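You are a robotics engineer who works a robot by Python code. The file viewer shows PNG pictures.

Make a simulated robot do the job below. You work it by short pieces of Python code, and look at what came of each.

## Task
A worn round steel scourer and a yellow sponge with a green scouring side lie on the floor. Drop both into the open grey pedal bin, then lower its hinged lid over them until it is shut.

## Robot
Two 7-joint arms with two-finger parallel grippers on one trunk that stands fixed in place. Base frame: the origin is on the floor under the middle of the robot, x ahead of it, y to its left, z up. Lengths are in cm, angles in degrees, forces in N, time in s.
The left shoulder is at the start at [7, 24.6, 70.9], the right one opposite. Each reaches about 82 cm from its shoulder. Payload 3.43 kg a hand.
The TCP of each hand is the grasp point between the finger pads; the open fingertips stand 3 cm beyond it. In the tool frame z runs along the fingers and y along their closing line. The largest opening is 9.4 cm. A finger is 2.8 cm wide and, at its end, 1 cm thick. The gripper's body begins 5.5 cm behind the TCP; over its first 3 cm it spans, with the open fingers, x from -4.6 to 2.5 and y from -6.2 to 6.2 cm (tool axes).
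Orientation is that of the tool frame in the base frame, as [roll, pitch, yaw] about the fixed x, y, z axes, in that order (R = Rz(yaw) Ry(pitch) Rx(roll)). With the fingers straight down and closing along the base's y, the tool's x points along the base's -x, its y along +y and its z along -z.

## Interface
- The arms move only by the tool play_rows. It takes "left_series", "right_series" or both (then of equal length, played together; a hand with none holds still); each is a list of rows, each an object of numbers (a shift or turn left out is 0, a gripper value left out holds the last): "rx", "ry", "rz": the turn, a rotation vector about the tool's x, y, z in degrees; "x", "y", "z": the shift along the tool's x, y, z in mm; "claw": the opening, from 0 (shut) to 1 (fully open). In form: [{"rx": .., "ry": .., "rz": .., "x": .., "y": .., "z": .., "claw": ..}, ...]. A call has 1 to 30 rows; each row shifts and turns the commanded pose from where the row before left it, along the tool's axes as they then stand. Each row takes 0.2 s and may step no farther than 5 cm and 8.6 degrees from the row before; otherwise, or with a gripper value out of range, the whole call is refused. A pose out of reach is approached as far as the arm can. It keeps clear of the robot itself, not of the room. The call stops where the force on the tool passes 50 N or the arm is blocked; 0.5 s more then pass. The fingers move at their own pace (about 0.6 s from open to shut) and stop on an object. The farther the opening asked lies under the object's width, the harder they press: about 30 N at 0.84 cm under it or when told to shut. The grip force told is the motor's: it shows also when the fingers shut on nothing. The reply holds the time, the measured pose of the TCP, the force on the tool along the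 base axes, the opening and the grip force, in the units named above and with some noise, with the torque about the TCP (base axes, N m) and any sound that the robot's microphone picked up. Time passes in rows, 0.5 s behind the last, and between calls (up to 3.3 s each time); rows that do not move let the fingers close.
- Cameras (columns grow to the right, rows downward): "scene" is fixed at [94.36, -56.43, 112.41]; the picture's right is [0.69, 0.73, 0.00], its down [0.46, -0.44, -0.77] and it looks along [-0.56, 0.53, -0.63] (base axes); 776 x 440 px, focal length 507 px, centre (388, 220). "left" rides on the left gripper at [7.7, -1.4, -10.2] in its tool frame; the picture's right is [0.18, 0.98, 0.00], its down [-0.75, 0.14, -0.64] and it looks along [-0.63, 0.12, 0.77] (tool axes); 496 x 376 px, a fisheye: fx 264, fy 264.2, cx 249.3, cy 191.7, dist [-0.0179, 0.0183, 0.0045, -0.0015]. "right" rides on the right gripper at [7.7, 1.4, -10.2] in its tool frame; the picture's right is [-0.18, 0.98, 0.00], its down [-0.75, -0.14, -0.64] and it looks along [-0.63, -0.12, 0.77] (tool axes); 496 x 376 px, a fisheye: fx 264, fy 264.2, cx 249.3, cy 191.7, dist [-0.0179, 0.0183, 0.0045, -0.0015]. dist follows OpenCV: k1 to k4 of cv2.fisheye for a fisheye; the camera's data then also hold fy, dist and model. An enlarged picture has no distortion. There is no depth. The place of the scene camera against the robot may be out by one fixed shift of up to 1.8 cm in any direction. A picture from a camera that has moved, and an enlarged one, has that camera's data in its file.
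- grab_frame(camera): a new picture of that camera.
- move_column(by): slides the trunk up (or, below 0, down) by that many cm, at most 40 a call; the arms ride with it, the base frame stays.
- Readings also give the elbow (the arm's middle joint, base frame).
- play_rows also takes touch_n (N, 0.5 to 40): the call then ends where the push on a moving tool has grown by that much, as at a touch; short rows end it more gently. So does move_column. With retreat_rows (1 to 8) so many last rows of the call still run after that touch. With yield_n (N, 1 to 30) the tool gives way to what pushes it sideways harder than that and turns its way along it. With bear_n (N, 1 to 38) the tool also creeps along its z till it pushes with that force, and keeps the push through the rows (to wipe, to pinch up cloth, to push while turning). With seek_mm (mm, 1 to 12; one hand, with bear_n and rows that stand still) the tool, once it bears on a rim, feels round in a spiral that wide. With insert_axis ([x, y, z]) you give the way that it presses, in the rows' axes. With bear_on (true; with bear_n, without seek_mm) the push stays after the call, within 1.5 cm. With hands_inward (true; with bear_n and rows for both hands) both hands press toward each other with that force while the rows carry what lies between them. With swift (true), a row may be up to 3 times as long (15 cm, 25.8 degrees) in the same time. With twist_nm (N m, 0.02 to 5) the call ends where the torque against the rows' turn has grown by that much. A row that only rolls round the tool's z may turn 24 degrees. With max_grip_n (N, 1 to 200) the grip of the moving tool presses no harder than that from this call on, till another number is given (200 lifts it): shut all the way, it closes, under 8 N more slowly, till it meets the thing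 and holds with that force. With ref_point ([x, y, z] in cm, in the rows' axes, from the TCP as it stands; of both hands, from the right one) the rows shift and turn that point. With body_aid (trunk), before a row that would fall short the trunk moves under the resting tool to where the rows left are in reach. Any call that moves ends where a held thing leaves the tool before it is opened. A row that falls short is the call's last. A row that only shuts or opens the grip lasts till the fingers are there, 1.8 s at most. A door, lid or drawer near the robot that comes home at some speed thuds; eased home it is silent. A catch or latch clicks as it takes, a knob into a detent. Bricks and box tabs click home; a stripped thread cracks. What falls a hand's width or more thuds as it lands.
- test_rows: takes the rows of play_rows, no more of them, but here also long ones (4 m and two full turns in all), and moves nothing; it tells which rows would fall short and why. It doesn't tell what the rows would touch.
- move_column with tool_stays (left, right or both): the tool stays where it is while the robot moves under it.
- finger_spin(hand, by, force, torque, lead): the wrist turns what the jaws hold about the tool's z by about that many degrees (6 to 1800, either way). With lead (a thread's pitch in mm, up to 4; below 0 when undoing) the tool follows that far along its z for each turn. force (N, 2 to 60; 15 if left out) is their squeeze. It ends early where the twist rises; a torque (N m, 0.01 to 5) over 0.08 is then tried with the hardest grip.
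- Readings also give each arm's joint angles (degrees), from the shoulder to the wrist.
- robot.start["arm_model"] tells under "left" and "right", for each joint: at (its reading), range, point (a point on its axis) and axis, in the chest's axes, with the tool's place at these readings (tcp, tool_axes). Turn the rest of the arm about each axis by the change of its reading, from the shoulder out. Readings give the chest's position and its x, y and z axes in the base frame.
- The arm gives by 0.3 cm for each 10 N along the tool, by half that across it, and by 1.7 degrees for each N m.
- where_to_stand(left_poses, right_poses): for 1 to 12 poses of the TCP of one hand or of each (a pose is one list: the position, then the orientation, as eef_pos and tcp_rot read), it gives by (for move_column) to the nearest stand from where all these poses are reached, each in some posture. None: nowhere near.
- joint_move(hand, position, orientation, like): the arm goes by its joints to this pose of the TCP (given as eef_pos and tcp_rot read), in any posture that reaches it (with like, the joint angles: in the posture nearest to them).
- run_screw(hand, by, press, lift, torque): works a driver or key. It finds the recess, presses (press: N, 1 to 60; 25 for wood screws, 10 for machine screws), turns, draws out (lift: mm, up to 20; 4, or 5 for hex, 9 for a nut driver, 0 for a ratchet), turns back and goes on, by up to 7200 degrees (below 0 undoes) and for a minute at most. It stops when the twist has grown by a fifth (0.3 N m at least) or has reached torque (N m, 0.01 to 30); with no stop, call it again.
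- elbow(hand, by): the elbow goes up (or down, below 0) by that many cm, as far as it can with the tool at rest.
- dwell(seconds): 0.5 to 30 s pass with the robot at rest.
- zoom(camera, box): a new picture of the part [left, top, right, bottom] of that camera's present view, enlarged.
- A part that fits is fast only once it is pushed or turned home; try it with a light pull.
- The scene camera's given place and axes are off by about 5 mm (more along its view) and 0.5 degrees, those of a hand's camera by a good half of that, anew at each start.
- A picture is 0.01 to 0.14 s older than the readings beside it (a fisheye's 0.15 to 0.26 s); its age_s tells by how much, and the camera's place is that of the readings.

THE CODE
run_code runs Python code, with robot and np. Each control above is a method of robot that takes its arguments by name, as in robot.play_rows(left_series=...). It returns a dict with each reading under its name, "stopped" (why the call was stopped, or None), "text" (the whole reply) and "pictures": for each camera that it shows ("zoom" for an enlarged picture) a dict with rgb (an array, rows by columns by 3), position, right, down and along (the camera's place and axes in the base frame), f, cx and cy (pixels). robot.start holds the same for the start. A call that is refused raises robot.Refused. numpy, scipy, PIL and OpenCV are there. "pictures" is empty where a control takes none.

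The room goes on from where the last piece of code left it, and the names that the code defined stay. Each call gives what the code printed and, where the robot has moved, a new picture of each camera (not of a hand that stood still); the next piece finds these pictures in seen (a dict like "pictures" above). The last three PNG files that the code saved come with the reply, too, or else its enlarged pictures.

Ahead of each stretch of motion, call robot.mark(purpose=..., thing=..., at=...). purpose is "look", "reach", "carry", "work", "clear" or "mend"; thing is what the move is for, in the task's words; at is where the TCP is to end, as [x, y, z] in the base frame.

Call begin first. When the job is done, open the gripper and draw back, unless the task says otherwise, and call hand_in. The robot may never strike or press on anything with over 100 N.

Request:
begin()

```text
The code runs in /workdir/runs/start0.
time: 0.0
left_eef_pos: [52.9, 15.61, 82.61]
left_tcp_rot: [-179.9, 0.0, 179.9]
left_force: [-0.2, 0.7, -1.1]
left_wrist_torque: [-0.02, 0.0, 0.01]
left_grip_width: 9.4
left_gripper_force: 0.1
left_joint angles: [158.1, -1.6, 13.9, 65.0, 34.1, -114.2, 51.0]
left_elbow: [20.5, 23.01, 96.83]
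right_eef_pos: [46.15, -22.62, 80.38]
right_tcp_rot: [180.0, 0.0, -180.0]
right_force: [0.7, 0.1, 0.2]
right_wrist_torque: [0.0, -0.01, -0.01]
right_grip_width: 9.43
right_gripper_force: 0.1
right_joint angles: [169.6, 21.3, 23.7, 89.7, 11.1, -108.2, 56.5]
right_elbow: [14.53, -34.13, 97.28]
trunk travel left (down, up): [-28.9, 55.1]
chest position: [-0.15, 0.07, 70.91]
chest axes: [[1.0, 0.0, -0.0001], [0.0, 1.0, 0.0001], [0.0001, -0.0001, 1.0]]
at 0 s; pictures: scene, right, left
```

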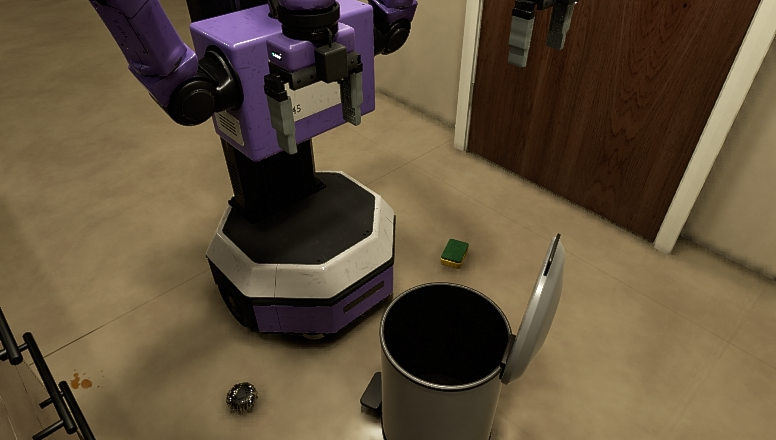

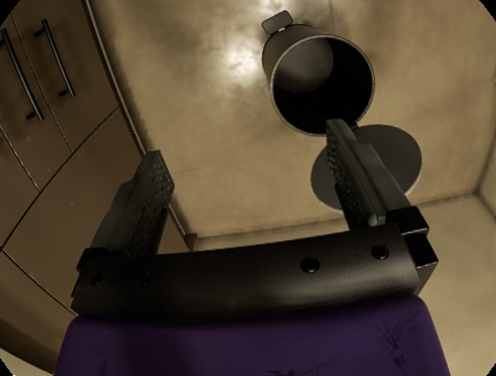

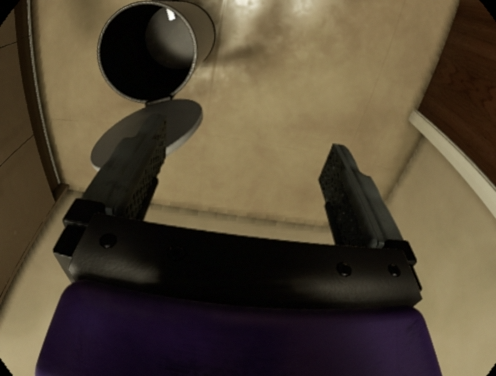

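```python
import numpy as np, cv2, json
from PIL import Image
print(robot.start.keys())
for k,v in robot.start['pictures'].items():
    print(k,{a:(b if a!='rgb' else b.shape) for a,b in v.items()})
print(json.dumps(robot.start['arm_model']))
z1=robot.zoom(camera='scene',box=[350,220,600,440])
z2=robot.zoom(camera='scene',box=[410,220,500,290])
z3=robot.zoom(camera='scene',box=[200,365,290,435])
for z in (z1,z2,z3):
    print(z['text'],{a:(b if a!='rgb' else b.shape) for a,b in z['pictures']['zoom'].items()})
```

```text
dict_keys(['stopped', 'text', 'time', 'left_eef_pos', 'left_tcp_rot', 'left_force', 'left_wrist_torque', 'left_grip_width', 'left_gripper_force', 'left_joint angles', 'left_elbow', 'right_eef_pos', 'right_tcp_rot', 'right_force', 'right_wrist_torque', 'right_grip_width', 'right_gripper_force', 'right_joint angles', 'right_elbow', 'trunk travel left (down, up)', 'chest position', 'chest axes', 'pictures', 'arm_model'])
scene {'position': array([ 94.36, -56.43, 112.41]), 'right': array([0.6863, 0.7274, 0.    ]), 'down': array([ 0.4612, -0.4352, -0.7732]), 'along': array([-0.5624,  0.5306, -0.6341]), 'f': 506.7, 'cx': 388.0, 'cy': 220.0, 'age_s': 0.041, 'rgb': (440, 776, 3)}
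right {'position': array([ 38.53, -21.3 ,  90.61]), 'right': array([ 1.831e-01,  9.831e-01, -5.000e-04]), 'down': array([ 0.7537, -0.1401,  0.6422]), 'along': array([ 0.6312, -0.118 , -0.7666]), 'f': 264.0, 'cx': 249.3, 'cy': 191.7, 'fy': 264.2, 'dist': array([-0.0179,  0.0183,  0.0045, -0.0015]), 'model': 'fisheye', 'age_s': 0.195, 'rgb': (376, 496, 3)}
left {'position': array([45.14, 14.25, 92.48]), 'right': array([-1.851e-01,  9.827e-01,  5.000e-04]), 'down': array([0.7535, 0.1416, 0.6421]), 'along': array([ 0.6308,  0.1192, -0.7666]), 'f': 264.0, 'cx': 249.3, 'cy': 191.7, 'fy': 264.2, 'dist': array([-0.0179,  0.0183,  0.0045, -0.0015]), 'model': 'fisheye', 'age_s': 0.214, 'rgb': (376, 496, 3)}
{"left": {"at": [158.12, -1.64, 13.88, 65.02, 34.09, -114.22, 51.01], "range": [[-66.0, 170.0], [-23.0, 147.0], [-147.0, 147.0], [2.0, 144.0], [-164.0, 164.0], [-164.0, 164.0], [-172.0, 172.0]], "point": [[6.99, 17.71, 0.01], [6.99, 24.63, 0.01], [10.23, 24.38, 8.06], [20.44, 23.09, 25.77], [30.71, 20.86, 29.35], [52.81, 15.64, 30.67], [52.81, 15.64, 25.17]], "axis": [[0.0, -1.0, 0.0001], [-0.928, 0.0, 0.3725], [-0.3724, 0.0286, -0.9276], [0.2329, 0.9704, -0.0635], [-0.9716, 0.2294, -0.0581], [-0.6733, -0.5447, 0.5], [-0.0006, 0.0004, 1.0]], "slides": [false, false, false, false, false, false, false], "tcp": [52.82, 15.63, 11.67], "tool_axes": [[-1.0, -0.0001, -0.0006], [-0.0001, 1.0, -0.0004], [0.0006, -0.0004, -1.0]]}, "right": {"at": [169.6, 21.26, 23.69, 89.66, 11.08, -108.15, 56.48], "range": [[-66.0, 170.0], [-23.0, 147.0], [-147.0, 147.0], [2.0, 144.0], [-164.0, 164.0], [-164.0, 164.0], [-172.0, 172.0]], "point": [[6.99, -17.7, 0.01], [6.99, -24.62, 0.01], [8.45, -27.77, 7.97], [14.61, -34.01, 26.48], [25.02, -31.11, 29.03], [46.13, -22.64, 28.65], [46.13, -22.64, 23.15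]], "axis": [[0.0, -1.0, 0.0001], [0.9836, 0.0, -0.1804], [0.1681, -0.3626, 0.9166], [-0.3353, 0.8534, 0.3991], [0.928, 0.3723, -0.0165], [0.722, -0.4782, -0.5], [0.0002, -0.0001, -1.0]], "slides": [false, false, false, false, false, false, false], "tcp": [46.13, -22.64, 9.65], "tool_axes": [[-1.0, 0.0, -0.0002], [0.0, 1.0, -0.0001], [0.0002, -0.0001, -1.0]]}}
2.00 times; it has an f, cx and cy of its own {'position': array([ 94.36, -56.43, 112.41]), 'right': array([0.6863, 0.7274, 0.    ]), 'down': array([ 0.4612, -0.4352, -0.7732]), 'along': array([-0.5624,  0.5306, -0.6341]), 'f': 1013.3, 'cx': 214.0, 'cy': 0.0, 'age_s': 0.041, 'rgb': (440, 776, 3)}
6.29 times; it has an f, cx and cy of its own {'position': array([ 94.36, -56.43, 112.41]), 'right': array([0.6863, 0.7274, 0.    ]), 'down': array([ 0.4612, -0.4352, -0.7732]), 'along': array([-0.5624,  0.5306, -0.6341]), 'f': 3184.7, 'cx': -33.1, 'cy': 0.0, 'age_s': 0.041, 'rgb': (440, 776, 3)}
6.29 times; it has an f, cx and cy of its own {'position': array([ 94.36, -56.43, 112.41]), 'right': array([0.6863, 0.7274, 0.    ]), 'down': array([ 0.4612, -0.4352, -0.7732]), 'along': array([-0.5624,  0.5306, -0.6341]), 'f': 3184.7, 'cx': 1286.9, 'cy': -911.4, 'age_s': 0.041, 'rgb': (440, 776, 3)}
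at 0 s; pictures: 002_zoom.png, 003_zoom.png, 004_zoom.png
```

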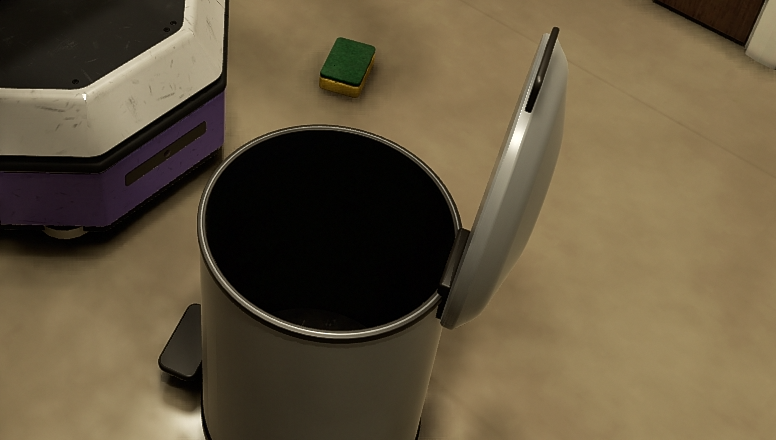

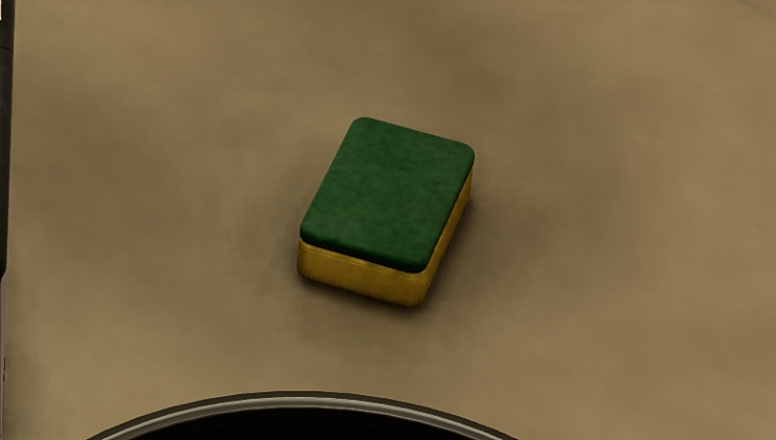

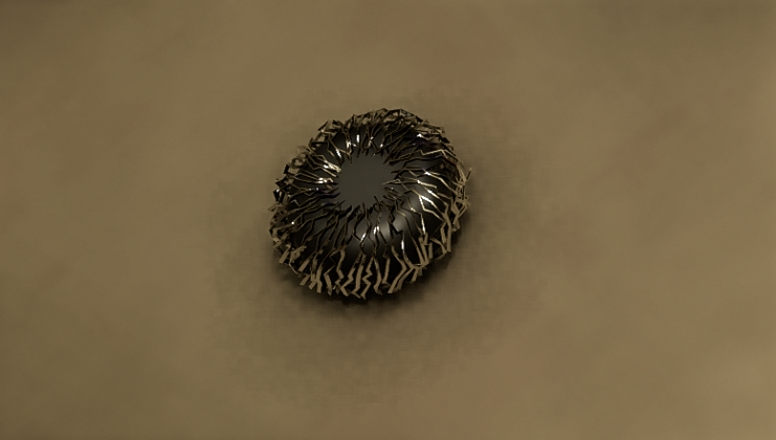

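```python
from scipy.spatial.transform import Rotation as Rot, Slerp
def ray(p,u,v):
    if p.get('model')=='fisheye':
        K=np.array([[p['f'],0,p['cx']],[0,p['fy'],p['cy']],[0,0,1]])
        xy=cv2.fisheye.undistortPoints(np.array([[[u,v]]],float),K,np.array(p['dist'],float))[0,0]
    else:
        xy=[(u-p['cx'])/p['f'],(v-p['cy'])/p.get('fy',p['f'])]
    d=np.array(p['along'])+xy[0]*np.array(p['right'])+xy[1]*np.array(p['down'])
    return np.array(p['position'],float),d/np.linalg.norm(d)
def onz(p,u,v,z):
    o,d=ray(p,u,v); return o+d*(z-o[2])/d[2]
def proj(p,X):
    X=np.atleast_2d(X)-np.array(p['position'])
    c=np.stack([X@np.array(p['right']),X@np.array(p['down']),X@np.array(p['along'])],1)
    if p.get('model')=='fisheye':
        r=np.hypot(c[:,0],c[:,1]); th=np.arctan2(r,c[:,2]); k=p['dist']
        td=th*(1+k[0]*th**2+k[1]*th**4+k[2]*th**6+k[3]*th**8)
        return np.stack([p['cx']+p['f']*td*c[:,0]/r,p['cy']+p['fy']*td*c[:,1]/r],1)
    return np.stack([p['cx']+p['f']*c[:,0]/c[:,2],p['cy']+p.get('fy',p['f'])*c[:,1]/c[:,2]],1)
def tri(*obs):
    A=np.zeros((3,3));b=np.zeros(3);rs=[]
    for p,u,v in obs:
        o,d=ray(p,u,v);M=np.eye(3)-np.outer(d,d);A+=M;b+=M@o;rs.append((o,M))
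    X=np.linalg.solve(A,b)
    return X,[round(float(np.linalg.norm(M@(X-o))),2) for o,M in rs]
np.set_printoptions(precision=2,suppress=True)
Z1,Z2,Z3=[z['pictures']['zoom'] for z in (z1,z2,z3)]
for uv in [(355,114),(478,146),(427,272),(296,237)]: print(onz(Z2,*uv,3.2))
for uv in [(421,310),(295,276)]: print(onz(Z2,*uv,0))
print(onz(Z3,369,203,1.8),onz(Z3,363,178,3.5),onz(Z3,270,215,1.8),onz(Z3,470,195,1.8))
zr=robot.zoom(camera='right',box=[240,0,440,220])
zl=robot.zoom(camera='left',box=[60,0,250,190])
zs=robot.zoom(camera='scene',box=[480,225,580,395])
ZR,ZL,ZS=[z['pictures']['zoom'] for z in (zr,zl,zs)]
for z in (ZR,ZL,ZS):
    print({a:(b if a!='rgb' else b.shape) for a,b in z.items()})
```

```text
[18.08 43.19  3.2 ]
[24.04 45.9   3.2 ]
[28.25 36.93  3.2 ]
[22.17 34.11  3.2 ]
[27.86 37.37  0.  ]
[21.93 34.61  0.  ]
[ 21.14 -35.81   1.8 ] [ 21.19 -35.74   3.5 ] [ 18.99 -38.83   1.8 ] [ 23.51 -32.8    1.8 ]
{'position': array([ 38.53, -21.3 ,  90.61]), 'right': array([ 0.18,  0.98, -0.  ]), 'down': array([ 0.75, -0.14,  0.64]), 'along': array([ 0.63, -0.12, -0.77]), 'f': 386.4, 'cx': 34.5, 'cy': 444.9, 'age_s': 0.195, 'rgb': (496, 496, 3)}
{'position': array([45.14, 14.25, 92.48]), 'right': array([-0.19,  0.98,  0.  ]), 'down': array([0.75, 0.14, 0.64]), 'along': array([ 0.63,  0.12, -0.77]), 'f': 434.9, 'cx': 493.6, 'cy': 498.6, 'age_s': 0.214, 'rgb': (496, 496, 3)}
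{'position': array([ 94.36, -56.43, 112.41]), 'right': array([0.69, 0.73, 0.  ]), 'down': array([ 0.46, -0.44, -0.77]), 'along': array([-0.56,  0.53, -0.63]), 'f': 1311.3, 'cx': 20.5, 'cy': -12.9, 'age_s': 0.041, 'rgb': (440, 776, 3)}
at 0 s; pictures: 005_zoom.png, 006_zoom.png, 007_zoom.png
```

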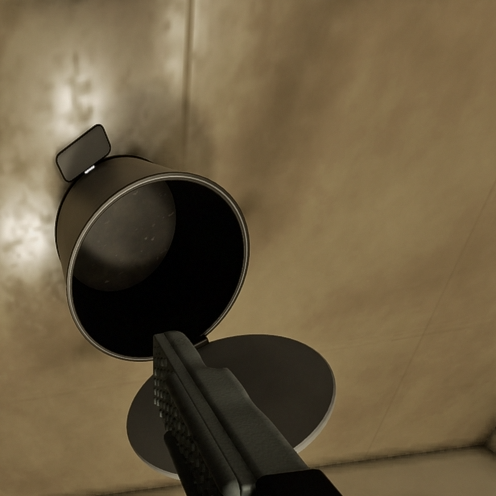

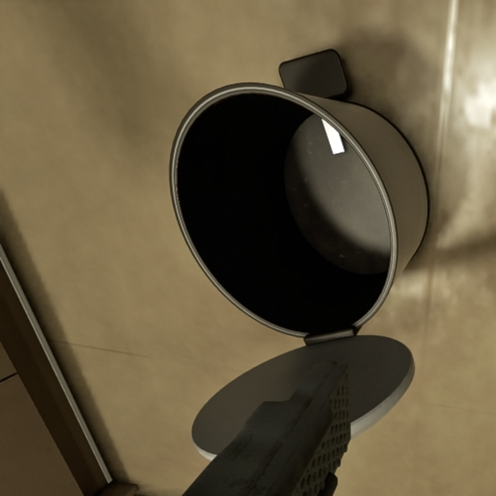

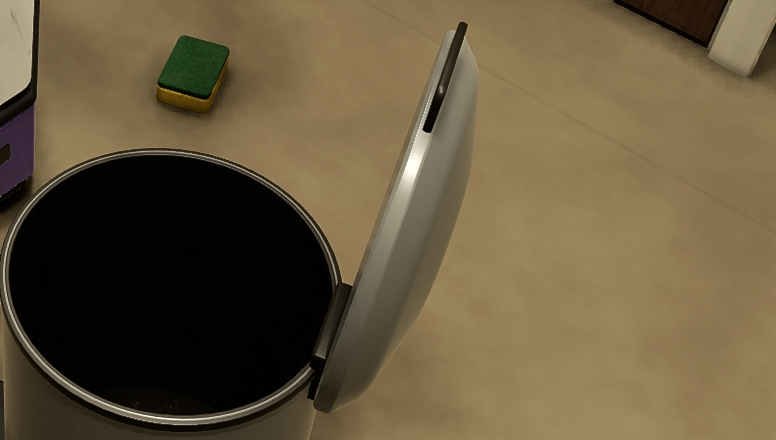

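```python
from scipy.optimize import least_squares
rimR=[(66,290),(170,173),(250,250),(140,361),(100,207),(215,182),(235,302),(90,340)]
rimL=[(170,175),(245,83),(398,245),(300,338),(205,95),(200,267),(370,317),(330,112)]
rimS=[(198,218),(326,125),(459,212),(335,339),(230,155),(410,152),(230,295),(410,320)]
def res(x):
    r=[]
    for p,pts in ((ZR,rimR),(ZL,rimL)):
        for uv in pts:
            X=onz(p,*uv,x[2]); r.append(np.hypot(*(X[:2]-x[:2]))-x[3])
    return r
s=least_squares(res,[50,-5,35,12]);print(s.x,np.array(res(s.x)))
rim=s.x
def res2(x):
    r=[]
    for uv in rimS:
        X=onz(Z1,*uv,rim[2]); r.append(np.hypot(*(X[:2]-x[:2]))-x[2])
    return r
s2=least_squares(res2,[50,-5,12]);print(s2.x,np.array(res2(s2.x)))
zr2=robot.zoom(camera='right',box=[305,110,430,220])
zl2=robot.zoom(camera='left',box=[85,85,210,180])
zs2=robot.zoom(camera='scene',box=[520,228,590,290])
ZR2,ZL2,ZS2=[z['pictures']['zoom'] for z in (zr2,zl2,zs2)]
```

```text
[58.27 -7.6  33.83 12.52] [ 0.18 -0.38 -0.06  0.4  -0.21 -0.27  0.17  0.04 -0.11  0.2   0.17 -0.23
  0.2  -0.23 -0.29  0.43]
[56.77 -5.67 12.72] [-0.04 -0.01  0.08  0.09 -0.02  0.01  0.07 -0.17]
at 0 s; pictures: 008_zoom.png, 009_zoom.png, 010_zoom.png
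```

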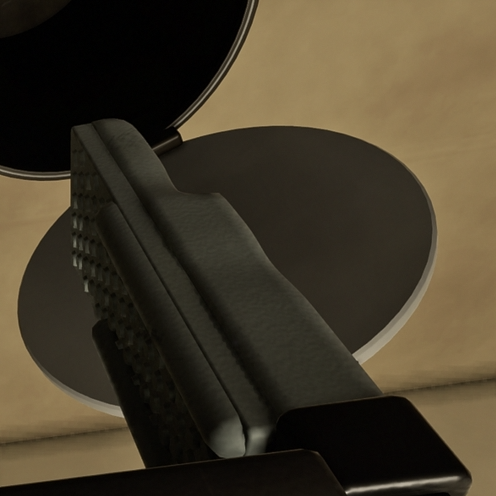

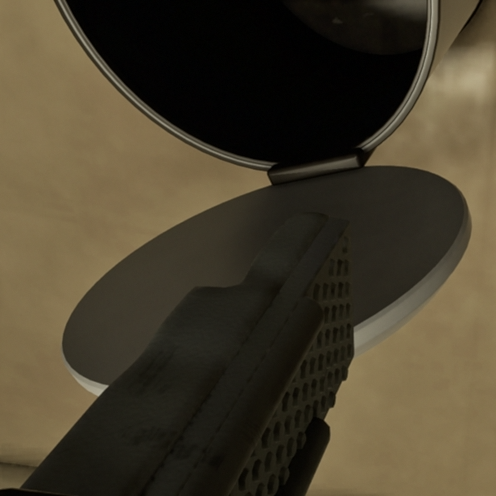

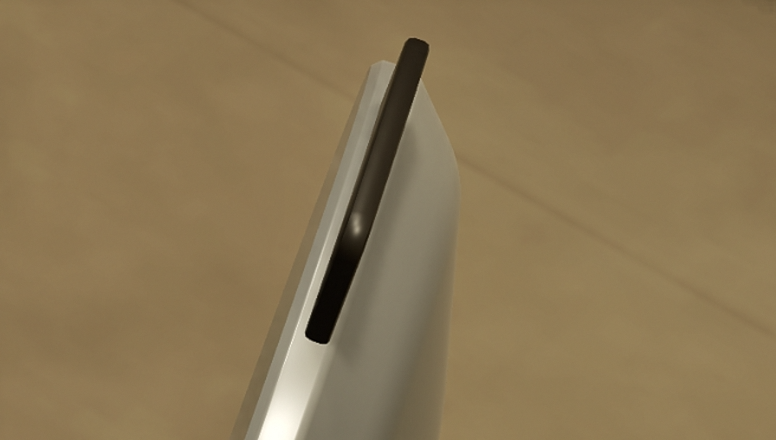

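```python
lidR=[(183,142),(230,129),(280,125),(340,133),(400,162),(428,205),(431,240),(415,290),(380,330),(355,353),(65,213),(35,250),(18,305),(35,355),(75,390),(118,406)]
lidL=[(268,186),(200,211),(130,253),(80,303),(62,345),(75,372),(105,385),(355,326),(400,295),(445,250),(464,210),(445,178),(400,166)]
def lidres(x):
    c=x[:3];az,el=np.radians(x[3:5]);n=np.array([np.cos(el)*np.cos(az),np.cos(el)*np.sin(az),np.sin(el)])
    r=[]
    for p,pts in ((ZR2,lidR),(ZL2,lidL)):
        for uv in pts:
            o,d=ray(p,*uv);X=o+d*((c-o)@n)/(d@n); r.append(np.linalg.norm(X-c)-x[5])
    return r
s=least_squares(lidres,[72,-2,46,20,-5,12.5]);print(s.x,np.array(lidres(s.x)))
for uv in [(268,172),(272,184),(360,150),(364,164)]: print(onz(ZL2,*uv,34.5))
print(onz(ZR2,180,135,34.5))
print('pedal',onz(ZR,83,152,3),onz(ZL,313,73,3),tri((ZR,83,152),(ZL,313,73)),onz(Z1,187,343,3))
print('hinge S',onz(ZS,345,285,34.5),onz(ZS,318,360,34.5))
for zz in (3,):
  print(robot.where_to_stand(left_poses=[[24,39,3.3,180,0,180+24+90]],right_poses=[[22,-37,3.3,180,0,180]]))
```

```text
[70.36 -2.8  47.47 21.53 -4.72 12.19] [-0.47 -0.29 -0.28 -0.26 -0.1  -0.06 -0.03  0.07  0.01  0.14 -0.32 -0.
  0.28  0.26  0.31  0.32  0.    0.29  0.07 -0.25 -0.22 -0.3  -0.41 -0.16
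 -0.12  0.08  0.49  0.56  0.39]
[70.22 -6.65 34.5 ]
[71.07 -6.44 34.5 ]
[67.38 -0.06 34.5 ]
[68.34  0.21 34.5 ]
[68.65  0.15 34.5 ]
pedal [ 44.32 -13.5    3.  ] [ 43.23 -13.16   3.  ] (array([ 43.78, -13.36,   2.78]), [0.57, 0.57]) [ 42.51 -11.99   3.  ]
hinge S [66.67  2.43 34.5 ] [69.22 -4.26 34.5 ]
{'stopped': None, 'text': 'by: -10.0', 'by': -10.0, 'pictures': {}}
at 0 s; pictures: scene
```

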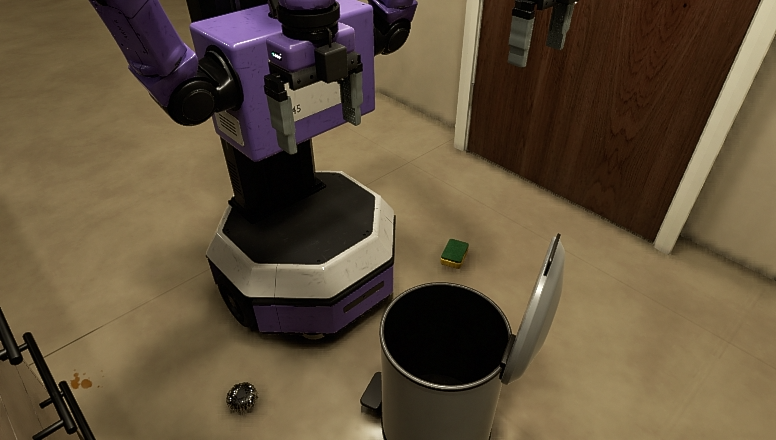

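```python
def draw(p,pts,name,col=(255,0,0),r=2,scale=1):
    im=p['rgb'].copy()
    if scale!=1: im=cv2.resize(im,None,fx=scale,fy=scale,interpolation=cv2.INTER_CUBIC)
    for u,v in proj(p,np.array(pts))*scale:
        cv2.circle(im,(int(round(u)),int(round(v))),r,col,-1)
    Image.fromarray(im).save(name)
za=robot.zoom(camera='scene',box=[250,70,380,165])['pictures']['zoom']
zb=robot.zoom(camera='scene',box=[490,0,600,75])['pictures']['zoom']
def tips(P):
    return [np.array(P)+[dx,s*dy,-3] for dx in(-1.4,1.4) for s in(-1,1) for dy in (4.7,5.7)]
draw(za,tips(robot.start['right_eef_pos']),'a.png');draw(zb,tips(robot.start['left_eef_pos']),'b.png')
print(proj(za,tips(robot.start['right_eef_pos'])),proj(zb,tips(robot.start['left_eef_pos'])))
S=robot.start['pictures']['scene']
print('cab',onz(S,43,357,0),onz(S,95,440,0),'door',onz(S,462,150,0),onz(S,660,252,0))
R0=robot.start['pictures']['right']
print('cab from right', onz(R0,90,0,0),onz(R0,135,110,0),onz(R0,190,235,0))
print('base',[onz(S,*uv,z) for uv,z in [((393,295),4),((335,335),4),((260,332),4),((394,218),17),((335,305),13),((252,305),13)]])
```

```text
[[265.34 391.76]
 [235.33 404.99]
 [525.35 277.1 ]
 [550.87 265.85]
 [324.47 431.66]
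 [294.21 445.55]
 [586.15 311.5 ]
 [611.77 299.73]] [[188.25 416.59]
 [166.03 426.95]
 [383.6  325.49]
 [403.05 316.42]
 [274.86 447.73]
 [252.79 458.5 ]
 [468.73 353.07]
 [488.01 343.66]]
cab [-26.29 -67.41   0.  ] [  6.38 -65.58   0.  ] door [-17.75  92.15   0.  ] [67.22 90.65  0.  ]
cab from right [ 17.95 -73.65   0.  ] [ 64.61 -71.13  -0.  ] [137.07 -72.04   0.  ]
base [array([23.78, 12.13,  4.  ]), array([23.45, -8.79,  4.  ]), array([  9.  , -22.67,   4.  ]), array([10.28, 25.35, 17.  ]), array([21.89, -6.78, 13.  ]), array([  7.26, -22.28,  13.  ])]
at 0 s; pictures: a.png, b.png
```

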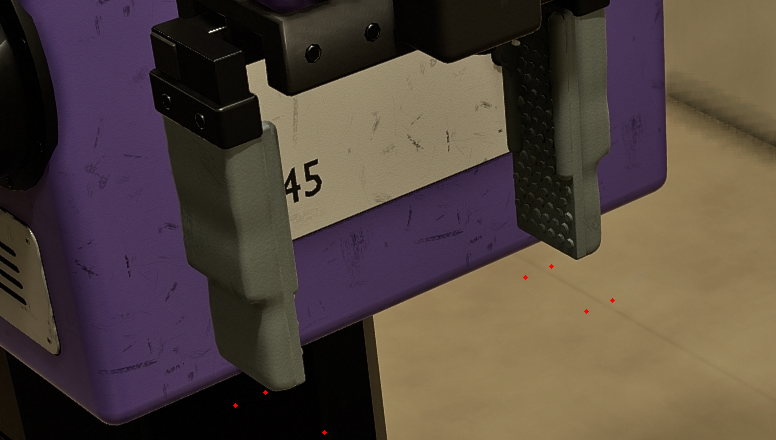

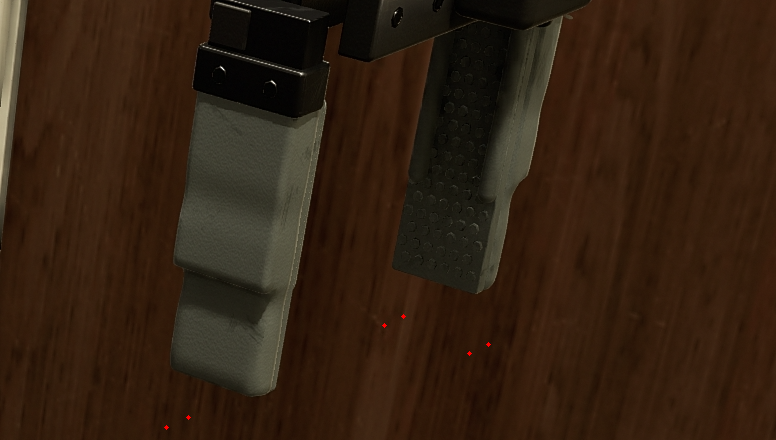

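```python
PR=np.array(robot.start['right_eef_pos']);PL=np.array(robot.start['left_eef_pos'])
cor=[(za,PR+[-1.4,-5.7,-3],(216,355)),(za,PR+[1.4,-5.7,-3],(276,393)),(za,PR+[1.4,-4.7,-3],(305,381)),(za,PR+[-1.4,4.7,-3],(517,229)),(za,PR+[1.4,4.7,-3],(578,260)),(za,PR+[1.4,5.7,-3],(601,249)),
(zb,PL+[-1.4,-5.7,-3],(170,368)),(zb,PL+[1.4,-5.7,-3],(256,399)),(zb,PL+[1.4,-4.7,-3],(276,389)),(zb,PL+[-1.4,4.7,-3],(392,268)),(zb,PL+[1.4,4.7,-3],(477,294)),(zb,PL+[1.4,5.7,-3],(495,286))]
def adj(p,x):
    q=dict(p);Rm=Rot.from_rotvec(np.radians(x[3:6])).as_matrix()
    q['position']=np.array(p['position'])+x[:3]
    for k in('right','down','along'):q[k]=Rm@np.array(p[k])
    return q
def allres(x):
    xs,xr,xl,rm,ld=x[:6],x[6:12],x[12:18],x[18:22],x[22:28]
    r=[]
    for p,X,uv in cor: r+=list((proj(adj(p,xs),X)[0]-uv)/5)
    for p,pts in ((adj(ZR,xr),rimR),(adj(ZL,xl),rimL),(adj(Z1,xs),rimS)):
        for uv in pts:
            X=onz(p,*uv,rm[2]); r.append((np.hypot(*(X[:2]-rm[:2]))-rm[3])/0.12)
    c=ld[:3];az,el=np.radians(ld[3:5]);n=np.array([np.cos(el)*np.cos(az),np.cos(el)*np.sin(az),np.sin(el)])
    for p,pts in ((adj(ZR2,xr),lidR),(adj(ZL2,xl),lidL)):
        for uv in pts:
            o,d=ray(p,*uv);X=o+d*((c-o)@n)/(d@n); r.append((np.linalg.norm(X-c)-ld[5])/0.12)
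    ob=[(adj(ZR,xr),83,152),(adj(ZL,xl),313,73)]
    X,e=tri(*ob)
    for p,u,v in ob: r+=list((proj(p,X)[0]-[u,v])/2)
    r+=list(xs[:3]/1.2)+list(xs[3:]/0.5)+list(xr[:3]/.3)+list(xr[3:]/.35)+list(xl[:3]/.3)+list(xl[3:]/.35)
    return np.array(r)
x0=np.r_[np.zeros(18),rim,s.x]
f=least_squares(allres,x0);print(f.x[:6],f.x[6:12],f.x[12:18],f.x[18:22],f.x[22:],f.cost);print(allres(f.x))
XS=f.x[:6]
for uv in [(355,114),(478,146),(427,272),(296,237)]: print(onz(adj(Z2,XS),*uv,3.4))
for uv in [(421,310),(295,276)]: print(onz(adj(Z2,XS),*uv,0))
q=adj(Z3,XS);print(onz(q,369,203,1.8),onz(q,363,178,3.5),onz(q,270,215,1.8),onz(q,470,195,1.8))
```

```text
[ 0.59  0.47 -1.54 -0.19  0.15  0.32] [ 0.03  0.31 -0.09  0.24  0.18 -0.  ] [ 0.1  -0.11  0.06 -0.06 -0.17  0.16] [58.09 -7.32 34.77 12.31] [70.26 -2.53 47.69 21.73 -4.05 12.21] 17.82872952360461
[ 0.51 -0.14  0.25  0.22  0.63 -0.12 -0.52 -0.08 -0.55  0.46  0.09  0.34
 -0.35 -0.11 -0.02 -0.17  0.49 -0.29 -0.33  0.   -0.11  0.15  0.23 -0.09
  1.42 -0.63 -0.11  0.13  0.31 -0.08  0.23 -1.68 -0.41 -0.55  0.53  1.15
  0.13  0.58 -1.17  0.97 -0.5  -0.15  0.57  0.64 -0.18 -0.1   0.18 -1.29
 -0.58  0.79  0.41 -0.18  0.25 -0.07 -0.17  0.35 -0.47  0.43 -1.02  0.37
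  0.98 -0.21  0.03  0.28 -1.48  1.83  0.49 -1.41 -0.21  0.08 -0.1   0.54
 -0.53 -0.96  0.71  0.44 -0.58  0.03 -0.52 -0.08  0.56  0.49  0.39 -1.28
 -0.38  0.3   0.65  0.1   1.04 -0.3   0.68  0.52 -0.01  0.32 -0.36  0.21
 -0.17 -0.49  0.45]
[19.14 41.18  3.4 ]
[25.01 43.86  3.4 ]
[29.18 35.08  3.4 ]
[23.21 32.29  3.4 ]
[28.64 35.71  0.  ]
[22.8  32.97  0.  ]
[ 22.28 -36.37   1.8 ] [ 22.34 -36.3    3.5 ] [ 20.16 -39.37   1.8 ] [ 24.61 -33.4    1.8 ]
at 0 s; pictures: none, as the robot has not moved
```

```python
state={h:(np.array(robot.start[h+'_eef_pos']),Rot.from_euler('xyz',robot.start[h+'_tcp_rot'],degrees=True)) for h in('left','right')}
def upd(r):
    for h in('left','right'):
        if h+'_eef_pos' in r: state[h]=(np.array(r[h+'_eef_pos']),Rot.from_euler('xyz',r[h+'_tcp_rot'],degrees=True))
    return r
def down(dyaw): return Rot.from_euler('xyz',[180,0,180+dyaw],degrees=True)
def eul(R): return [float(a) for a in R.as_euler('xyz',degrees=True)]
def poses2rows(p0,R0,poses,claws=None):
    rows=[];p,R=p0,R0
    for i,(q,Q) in enumerate(poses):
        d=R.inv().apply(q-p)*10;w=(R.inv()*Q).as_rotvec(degrees=True)
        row=dict(x=float(d[0]),y=float(d[1]),z=float(d[2]),rx=float(w[0]),ry=float(w[1]),rz=float(w[2]))
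        if claws is not None and claws[i] is not None: row['claw']=float(claws[i])
        rows.append(row);p,R=q,Q
    return rows
def bez(ctrl,t):
    P=[np.array(c,float)[None,:]*np.ones((len(t),1)) for c in ctrl]
    while len(P)>1: P=[a*(1-t[:,None])+b*t[:,None] for a,b in zip(P,P[1:])]
    return P[0]
def prof(n,ramp=3):
    v=np.array([min(1,(i+.7)/ramp,(n-i-.3)/ramp) for i in range(n)]);return np.cumsum(v)/v.sum()
def path(p0,R0,ctrl,R1,vmax=4.5,wmax=7.5,rot_span=(0,1),ramp=3):
    t=np.linspace(0,1,400);C=bez([p0]+list(ctrl),t);L=np.r_[0,np.cumsum(np.linalg.norm(np.diff(C,axis=0),axis=1))]
    sl=Slerp([0,1],Rot.concatenate([R0,R1]));ang=np.degrees((R0.inv()*R1).magnitude())
    for n in range(2,200):
        s=prof(n,ramp);ds=np.diff(np.r_[0,s]).max()
        if ds*L[-1]<=vmax and ds*ang/(rot_span[1]-rot_span[0])<=wmax:break
    return [(np.array([np.interp(a*L[-1],L,C[:,k]) for k in range(3)]),sl(float(np.clip((a-rot_span[0])/(rot_span[1]-rot_span[0]),0,1)))) for a in s]
def play(h,poses,claws=None,**kw):
    rows=poses2rows(*state[h],poses,claws)
    r=upd(robot.play_rows(**{h+'_series':rows},**kw));print(r['text']);return r
def test(h,poses):
    r=robot.test_rows(**{h+'_series':poses2rows(*state[h],poses)});print(r['text']);return r
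BC=np.array([58.1,-7.3,34.8])
pl=path(*state['left'],[[24,38.3,16]],down(-65.4));print(len(pl))
test('left',pl+[(np.array([24,38.3,3.6]),down(-65.4)),(np.array([30,30,35]),down(-65.4)),(np.array([45,10,46]),down(-65.4)),(np.array([56,-7,42]),down(-65.4))])
pr=path(*state['right'],[[22.3,-36.4,16]],down(0));print(len(pr))
test('right',pr+[(np.array([22.3,-36.4,3.4]),down(0)),(np.array([30,-32,35]),down(0)),(np.array([45,-20,46]),down(10)),(np.array([56,-8,42]),down(20))])
# tab estimate
az=np.radians(21.7);U=np.array([np.cos(az),np.sin(az),0]);Hx=np.array([-np.sin(az),np.cos(az),0])
LC=f.x[22:25]
for uv in [(416,39),(356,225),(317,343),(380,62)]:
    o,d=ray(adj(ZS2,XS),*uv)
    print(uv,[(sv,np.array([(X:=o+d*((LC-o)@Hx+sv)/(d@Hx))@U-BC@U,X[2]])) for sv in(-4,-3,-2,2,3,4,7)])
```

```text
20
every row is in reach
19
every row is in reach
(416, 39) [(-4, array([14.9 , 67.37])), (-3, array([14.87, 66.58])), (-2, array([14.85, 65.79])), (2, array([14.75, 62.61])), (3, array([14.73, 61.82])), (4, array([14.7 , 61.02])), (7, array([14.63, 58.64]))]
(356, 225) [(-4, array([14.75, 62.58])), (-3, array([14.72, 61.69])), (-2, array([14.7 , 60.81])), (2, array([14.59, 57.29])), (3, array([14.56, 56.4 ])), (4, array([14.53, 55.52])), (7, array([14.45, 52.88]))]
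(317, 343) [(-4, array([14.63, 59.28])), (-3, array([14.6 , 58.34])), (-2, array([14.57, 57.4 ])), (2, array([14.46, 53.63])), (3, array([14.43, 52.69])), (4, array([14.4 , 51.75])), (7, array([14.31, 48.92]))]
(380, 62) [(-4, array([14.39, 66.62])), (-3, array([14.36, 65.82])), (-2, array([14.33, 65.01])), (2, array([14.19, 61.78])), (3, array([14.16, 60.97])), (4, array([14.12, 60.16])), (7, array([14.02, 57.74]))]
at 0 s; pictures: scene
```

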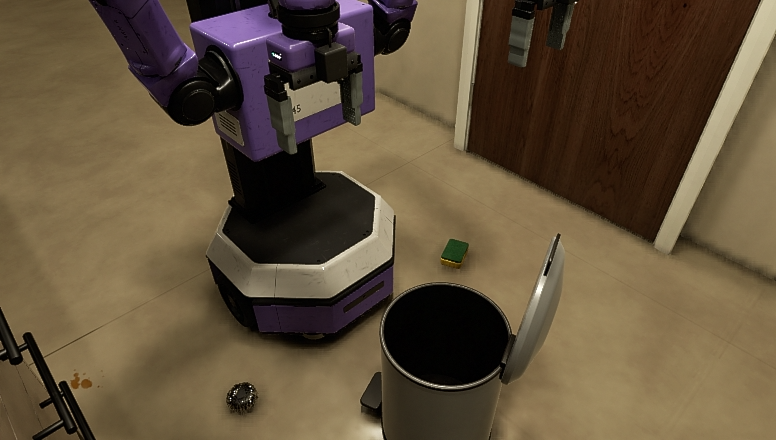

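```python
HP=BC+U*12.7;HP[2]=35.3
def arcpose(P,R,a,b=None):
    Q=Rot.from_rotvec(-Hx*np.radians(a))
    return HP+Q.apply(P-HP),Q*R
P0=BC+U*14.8;P0[2]=63.5
print(arcpose(P0,down(0),94)[0])
for h in('right','left'):
  for dy in(-68.3,111.7):
    R0_=Rot.from_rotvec(Hx*np.radians(4))*down(dy)
    ps=[(np.array([56,-8,42]),down(dy/2)),(P0+[-8,-3,6],R0_),(P0,R0_)]+[arcpose(P0,R0_,a) for a in np.linspace(0,94,14)[1:]]
    print(h,dy);test(h,ps)
```

```text
[ 43.63 -13.06  35.43]
right -68.3
right hand would fall short: row 2, 3, 4 (row 2: the arm is stretched; short by 2.1 cm and 2.0 degrees; another posture of the arm reaches the last pose; with body_aid the robot looks for a place from which the rows are in reach)
right 111.7
right hand would fall short: row 2, 3, 4, 13, 14, 15, 16 (row 2: the arm is stretched; short by 2.1 cm and 4.0 degrees; another posture of the arm reaches the last pose; with body_aid the robot looks for a place from which the rows are in reach)
left -68.3
left hand would fall short: row 2, 3, 4, 5, 9, 15, 16 (row 2: the arm would meet the robot's body; short by 11.3 cm and 13.0 degrees; no clear posture reaches the last pose from here; it does with the tool turned by [-4.0, 10.0, -11.0] degrees about the base axes; with body_aid the robot looks for a place from which the rows are in reach)
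left 111.7
left hand would fall short: row 2, 3, 4, 5, 6, 7, 8, 9, 10, 11, 12, 13, 14, 15, 16 (row 2: the arm would meet the robot's body; short by 12.0 cm and 23.0 degrees; no clear posture reaches the last pose from here; it does with the tool turned by [0.0, 0.0, -30.0] degrees about the base axes; with body_aid the robot looks for a place from which the rows are in reach)
at 0 s; pictures: scene
```

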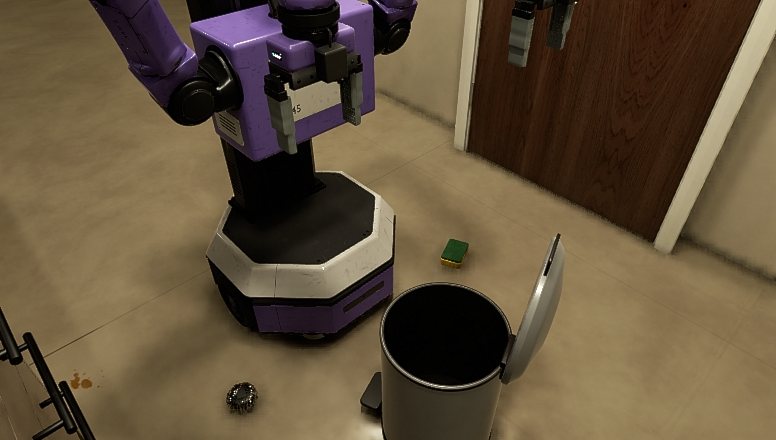

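```python
def lidframe(th):
    t=np.radians(th);rad=-U*np.cos(t)+np.array([0,0,1])*np.sin(t);nor=U*np.sin(t)+np.array([0,0,1])*np.cos(t);return rad,nor
def tabpose(th,phi,sg,back=2.0,r=26.0,n=0.2,s=0):
    rad,nor=lidframe(th);ph=np.radians(phi)
    z=-rad*np.cos(ph)-Hx*np.sin(ph);y=sg*nor;x=np.cross(y,z)
    return HP+rad*r+nor*n+Hx*s-z*back,Rot.from_matrix(np.stack([x,y,z],1))
for phi in (45,60,75,90):
  for sg in(1,):
    pre=tabpose(94,phi,sg,back=9)
    ps=[(np.array([24,38.3,3.6]),down(-65.4)),(np.array([35,20,42]),down(-65.4)),(np.array([56,-6,42]),down(-65.4)),(np.array([55,4,62]),pre[1]),pre]+[tabpose(a,phi,sg) for a in np.linspace(94,0,14)]
    print(phi,sg,pre[0],pre[1].as_matrix()[:,0]);test('left',ps)
```

```text
45 1 [69.83  4.22 67.57] [-0.31  0.64 -0.71]
every row is in reach
60 1 [69.18  5.5  65.71] [-0.24  0.44 -0.86]
every row is in reach
75 1 [68.71  6.28 63.55] [-0.16  0.22 -0.96]
every row is in reach
90 1 [68.44  6.5  61.22] [-0.06 -0.03 -1.  ]
left hand would fall short: row 19 (row 19: joint 3, 7 at its end (1 is at the shoulder); short by 1.2 cm and 3.0 degrees; another posture of the arm reaches the last pose; with body_aid the robot looks for a place from which the rows are in reach)
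at 0 s; pictures: scene
```

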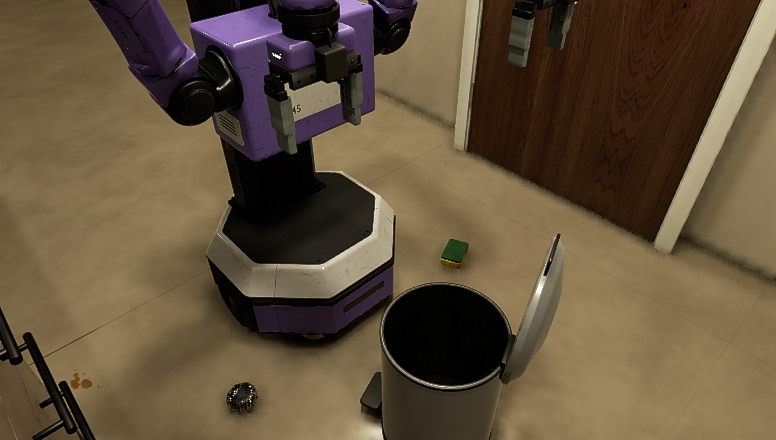

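```python
robot.mark(purpose='reach',thing='steel scourer',at=[22.3,-36.4,3.5])
r=play('right',path(*state['right'],[[26,-36,40],[22.3,-36.4,14]],down(0)))
```

```text
time: 4.2
left_eef_pos: [52.92, 15.59, 82.6]
left_tcp_rot: [-179.9, 0.0, 179.9]
left_force: [-0.3, -0.5, -0.9]
left_wrist_torque: [-0.01, -0.03, -0.03]
left_grip_width: 9.4
left_gripper_force: 0.0
left_joint angles: [158.1, -1.6, 13.9, 65.1, 34.0, -114.1, 51.0]
left_elbow: [20.61, 23.2, 96.49]
right_eef_pos: [22.41, -36.47, 14.14]
right_tcp_rot: [180.0, -0.1, -179.9]
right_force: [-0.5, 0.4, 0.1]
right_wrist_torque: [0.01, 0.0, 0.01]
right_grip_width: 9.43
right_gripper_force: 0.0
right_joint angles: [142.5, 131.9, -12.1, 106.0, -129.3, -67.0, 42.2]
right_elbow: [-3.0, -45.72, 53.16]
right joints allow a turn about the tool's z of: [140.0, -230.0]
trunk travel left (down, up): [-28.9, 55.1]
chest position: [-0.15, 0.06, 70.94]
chest axes: [[1.0, 0.0, -0.0002], [0.0, 1.0, 0.0002], [0.0002, -0.0002, 1.0]]
at 4 s; pictures: scene, right
```

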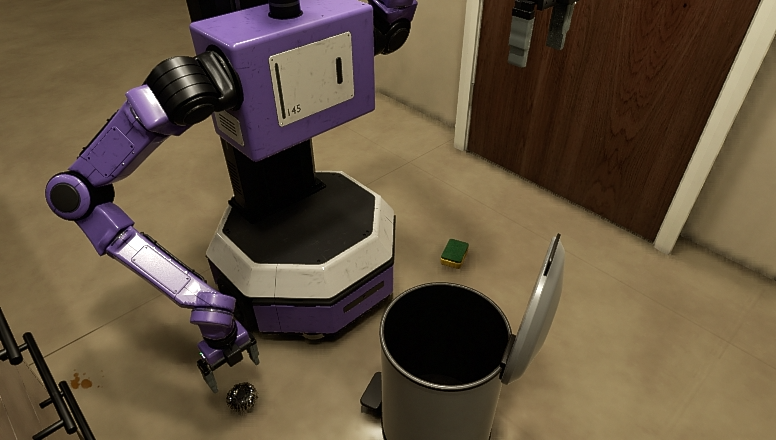

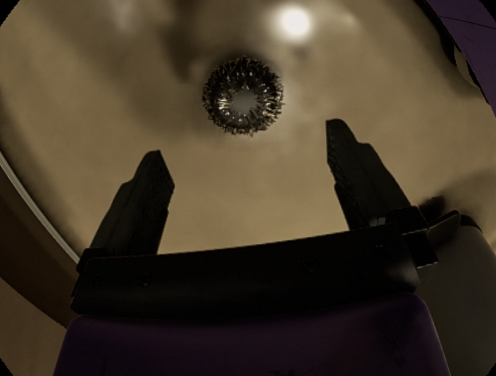

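```python
XR=f.x[6:12]
p=robot.grab_frame(camera='right')['pictures']['right']
for q in (p,adj(p,XR)):
    print(onz(q,243,96,1.8),onz(q,244,101,3.5),onz(q,203,98,1.8),onz(q,284,95,1.8),tri((q,244,101),(adj(Z3,XS),363,178)))
zz=robot.zoom(camera='right',box=[183,36,303,156])['pictures']['zoom']
```

```text
[ 22.04 -36.97   1.8 ] [ 21.92 -36.82   3.5 ] [ 21.48 -40.51   1.8 ] [ 22.56 -33.38   1.8 ] (array([ 22.09, -36.55,   3.25]), [0.3, 0.3])
[ 21.96 -36.55   1.8 ] [ 21.85 -36.42   3.5 ] [ 21.4  -40.07   1.8 ] [ 22.48 -32.98   1.8 ] (array([ 22.03, -36.34,   3.08]), [0.12, 0.12])
at 4 s; pictures: 031_zoom.png
```

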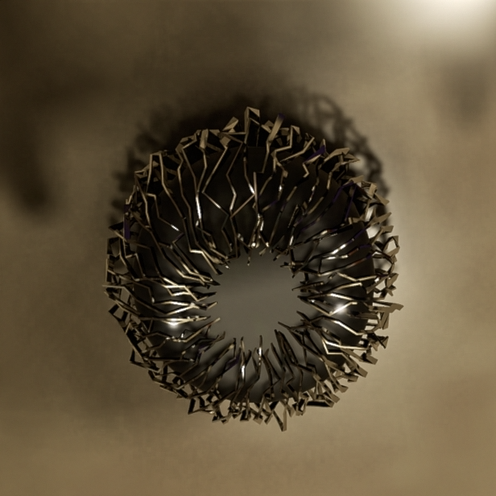

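```python
robot.mark(purpose='reach',thing='steel scourer',at=[22.05,-36.6,3.6])
ps=path(*state['right'],[[22.05,-36.6,8],[22.05,-36.6,3.6]],down(0),vmax=2.2)
r=play('right',ps+[ps[-1]],claws=[None]*len(ps)+[0],max_grip_n=14)
```

```text
time: 9.4
left_eef_pos: [52.91, 15.6, 82.6]
left_tcp_rot: [-179.9, 0.0, 179.9]
left_force: [0.7, 0.5, -0.1]
left_wrist_torque: [-0.02, -0.04, -0.02]
left_grip_width: 9.4
left_gripper_force: 0.0
left_joint angles: [158.1, -1.7, 13.9, 65.0, 34.1, -114.2, 51.0]
left_elbow: [20.6, 23.23, 96.66]
right_eef_pos: [21.9, -36.48, 3.61]
right_tcp_rot: [180.0, -0.1, -179.9]
right_force: [-0.6, 0.8, -0.1]
right_wrist_torque: [-0.01, -0.01, -0.01]
right_grip_width: 4.58
right_gripper_force: 8.7
right_joint angles: [159.5, 139.6, -28.6, 79.1, -134.6, -51.1, 33.2]
right_elbow: [1.46, -42.17, 48.57]
right joints allow a turn about the tool's z of: [140.0, -210.0]
trunk travel left (down, up): [-28.9, 55.1]
chest position: [-0.15, 0.06, 70.93]
chest axes: [[1.0, 0.0, -0.0001], [0.0, 1.0, 0.0001], [0.0001, -0.0001, 1.0]]
at 9 s; pictures: scene, right
```

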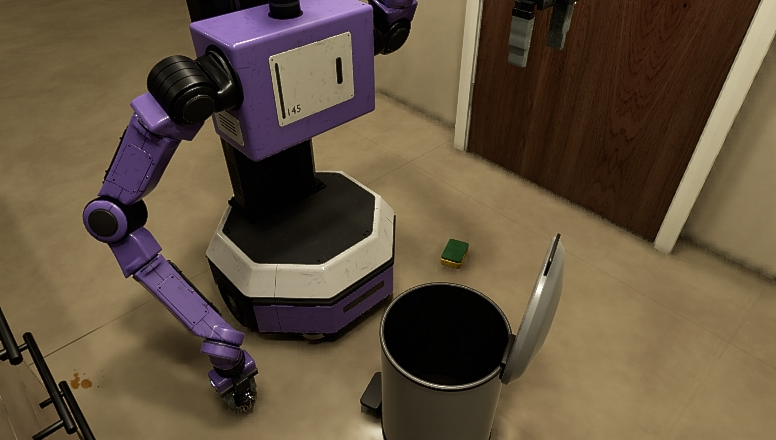

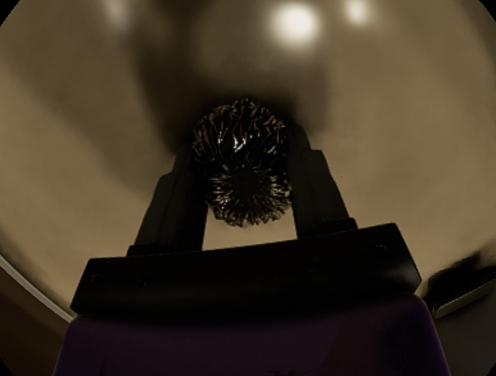

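```python
tgt=[56.8,-7.8,39.5]
ps=path(*state['right'],[[22,-36.5,40],[42,-20,58],tgt],down(0))
for q,_ in ps: print(q,round(np.hypot(*(q[:2]-BC[:2])),1))
assert all(q[2]>41.5 for q,_ in ps if 6<np.hypot(*(q[:2]-BC[:2]))<20)
t=test('right',ps)
if 'every row' in t['text']:
    robot.mark(purpose='carry',thing='steel scourer',at=tgt)
    r=play('right',ps)
```

```text
[ 21.91 -36.48   4.63] 46.5
[ 21.97 -36.43   7.09] 46.4
[ 22.21 -36.25  11.  ] 46.1
[ 22.67 -35.87  15.31] 45.5
[ 23.37 -35.31  19.57] 44.6
[ 24.32 -34.54  23.75] 43.4
[ 25.53 -33.55  27.82] 41.8
[ 27.03 -32.32  31.71] 39.9
[ 28.83 -30.84  35.39] 37.6
[ 30.96 -29.09  38.76] 34.8
[ 33.42 -27.06  41.72] 31.6
[ 36.21 -24.77  44.14] 28.0
[ 39.29 -22.23  45.87] 24.0
[ 42.57 -19.53  46.76] 19.8
[ 45.93 -16.76  46.72] 15.4
[ 49.2  -14.07  45.74] 11.2
[ 52.26 -11.55  43.95] 7.2
[54.77 -9.47 41.78] 4.0
[56.23 -8.27 40.19] 2.1
[56.8 -7.8 39.5] 1.4
every row is in reach
time: 14.0
left_eef_pos: [52.91, 15.6, 82.6]
left_tcp_rot: [-179.9, 0.0, 179.9]
left_force: [-0.2, 0.4, 0.5]
left_wrist_torque: [-0.02, 0.0, 0.0]
left_grip_width: 9.4
left_gripper_force: 0.0
left_joint angles: [158.1, -1.7, 13.9, 65.0, 34.1, -114.2, 51.0]
left_elbow: [20.6, 23.23, 96.66]
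right_eef_pos: [56.86, -7.97, 39.69]
right_tcp_rot: [-179.9, 0.3, 179.9]
right_force: [-0.3, -0.4, -0.5]
right_wrist_torque: [0.0, -0.01, 0.0]
right_grip_width: 3.94
right_gripper_force: 11.8
right_joint angles: [100.3, 13.0, 51.9, 72.6, -47.7, -70.8, 69.7]
right_elbow: [35.56, -28.74, 74.24]
right joints allow a turn about the tool's z of: [140.0, -250.0]
trunk travel left (down, up): [-28.9, 55.1]
chest position: [-0.15, 0.07, 70.91]
chest axes: [[1.0, 0.0, -0.0001], [0.0, 1.0, 0.0], [0.0001, 0.0, 1.0]]
at 14 s; pictures: scene, right
```

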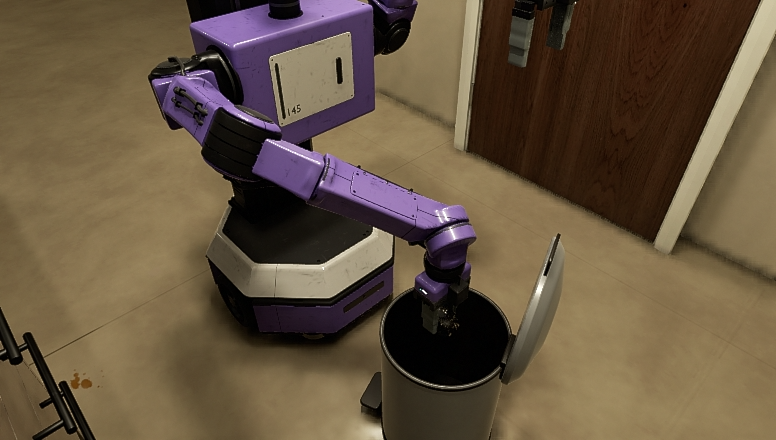

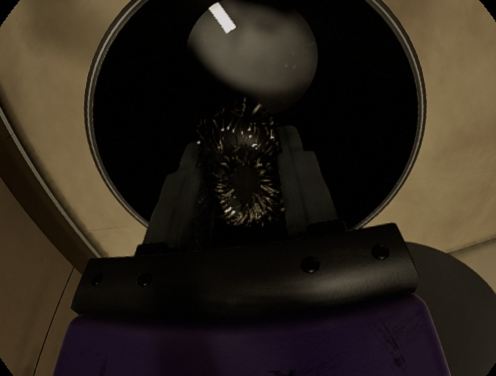

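```python
PRbin=robot.grab_frame(camera='right')['pictures']['right']
robot.mark(purpose='clear',thing='steel scourer',at=[float(a) for a in state['right'][0]])
r=upd(robot.play_rows(right_series=[{'claw':1}]));print(r['text'])
```

```text
time: 18.2
left_eef_pos: [52.92, 15.61, 82.6]
left_tcp_rot: [-179.9, 0.0, 179.9]
left_force: [0.6, 0.5, 0.1]
left_mean force: [-0.05, -0.23, 0.05]
left_wrist_torque: [0.01, -0.01, 0.0]
left_grip_width: 9.4
left_gripper_force: 0.1
left_joint angles: [158.1, -1.7, 13.9, 65.0, 34.1, -114.2, 51.0]
left_elbow: [20.6, 23.23, 96.66]
right_eef_pos: [56.89, -8.01, 39.67]
right_tcp_rot: [-179.9, 0.3, 179.9]
right_force: [-1.2, 0.1, -0.3]
right_mean force: [0.1, -0.13, -0.1]
right_wrist_torque: [-0.02, 0.03, -0.03]
right_grip_width: 9.39
right_gripper_force: 0.0
right_joint angles: [100.3, 13.0, 51.9, 72.5, -47.7, -70.8, 69.7]
right_elbow: [35.56, -28.74, 74.24]
right joints allow a turn about the tool's z of: [140.0, -250.0]
trunk travel left (down, up): [-28.9, 55.1]
chest position: [-0.15, 0.07, 70.91]
chest axes: [[1.0, 0.0, -0.0002], [0.0, 1.0, 0.0], [0.0002, 0.0, 1.0]]
at 18 s; pictures: scene, right
```

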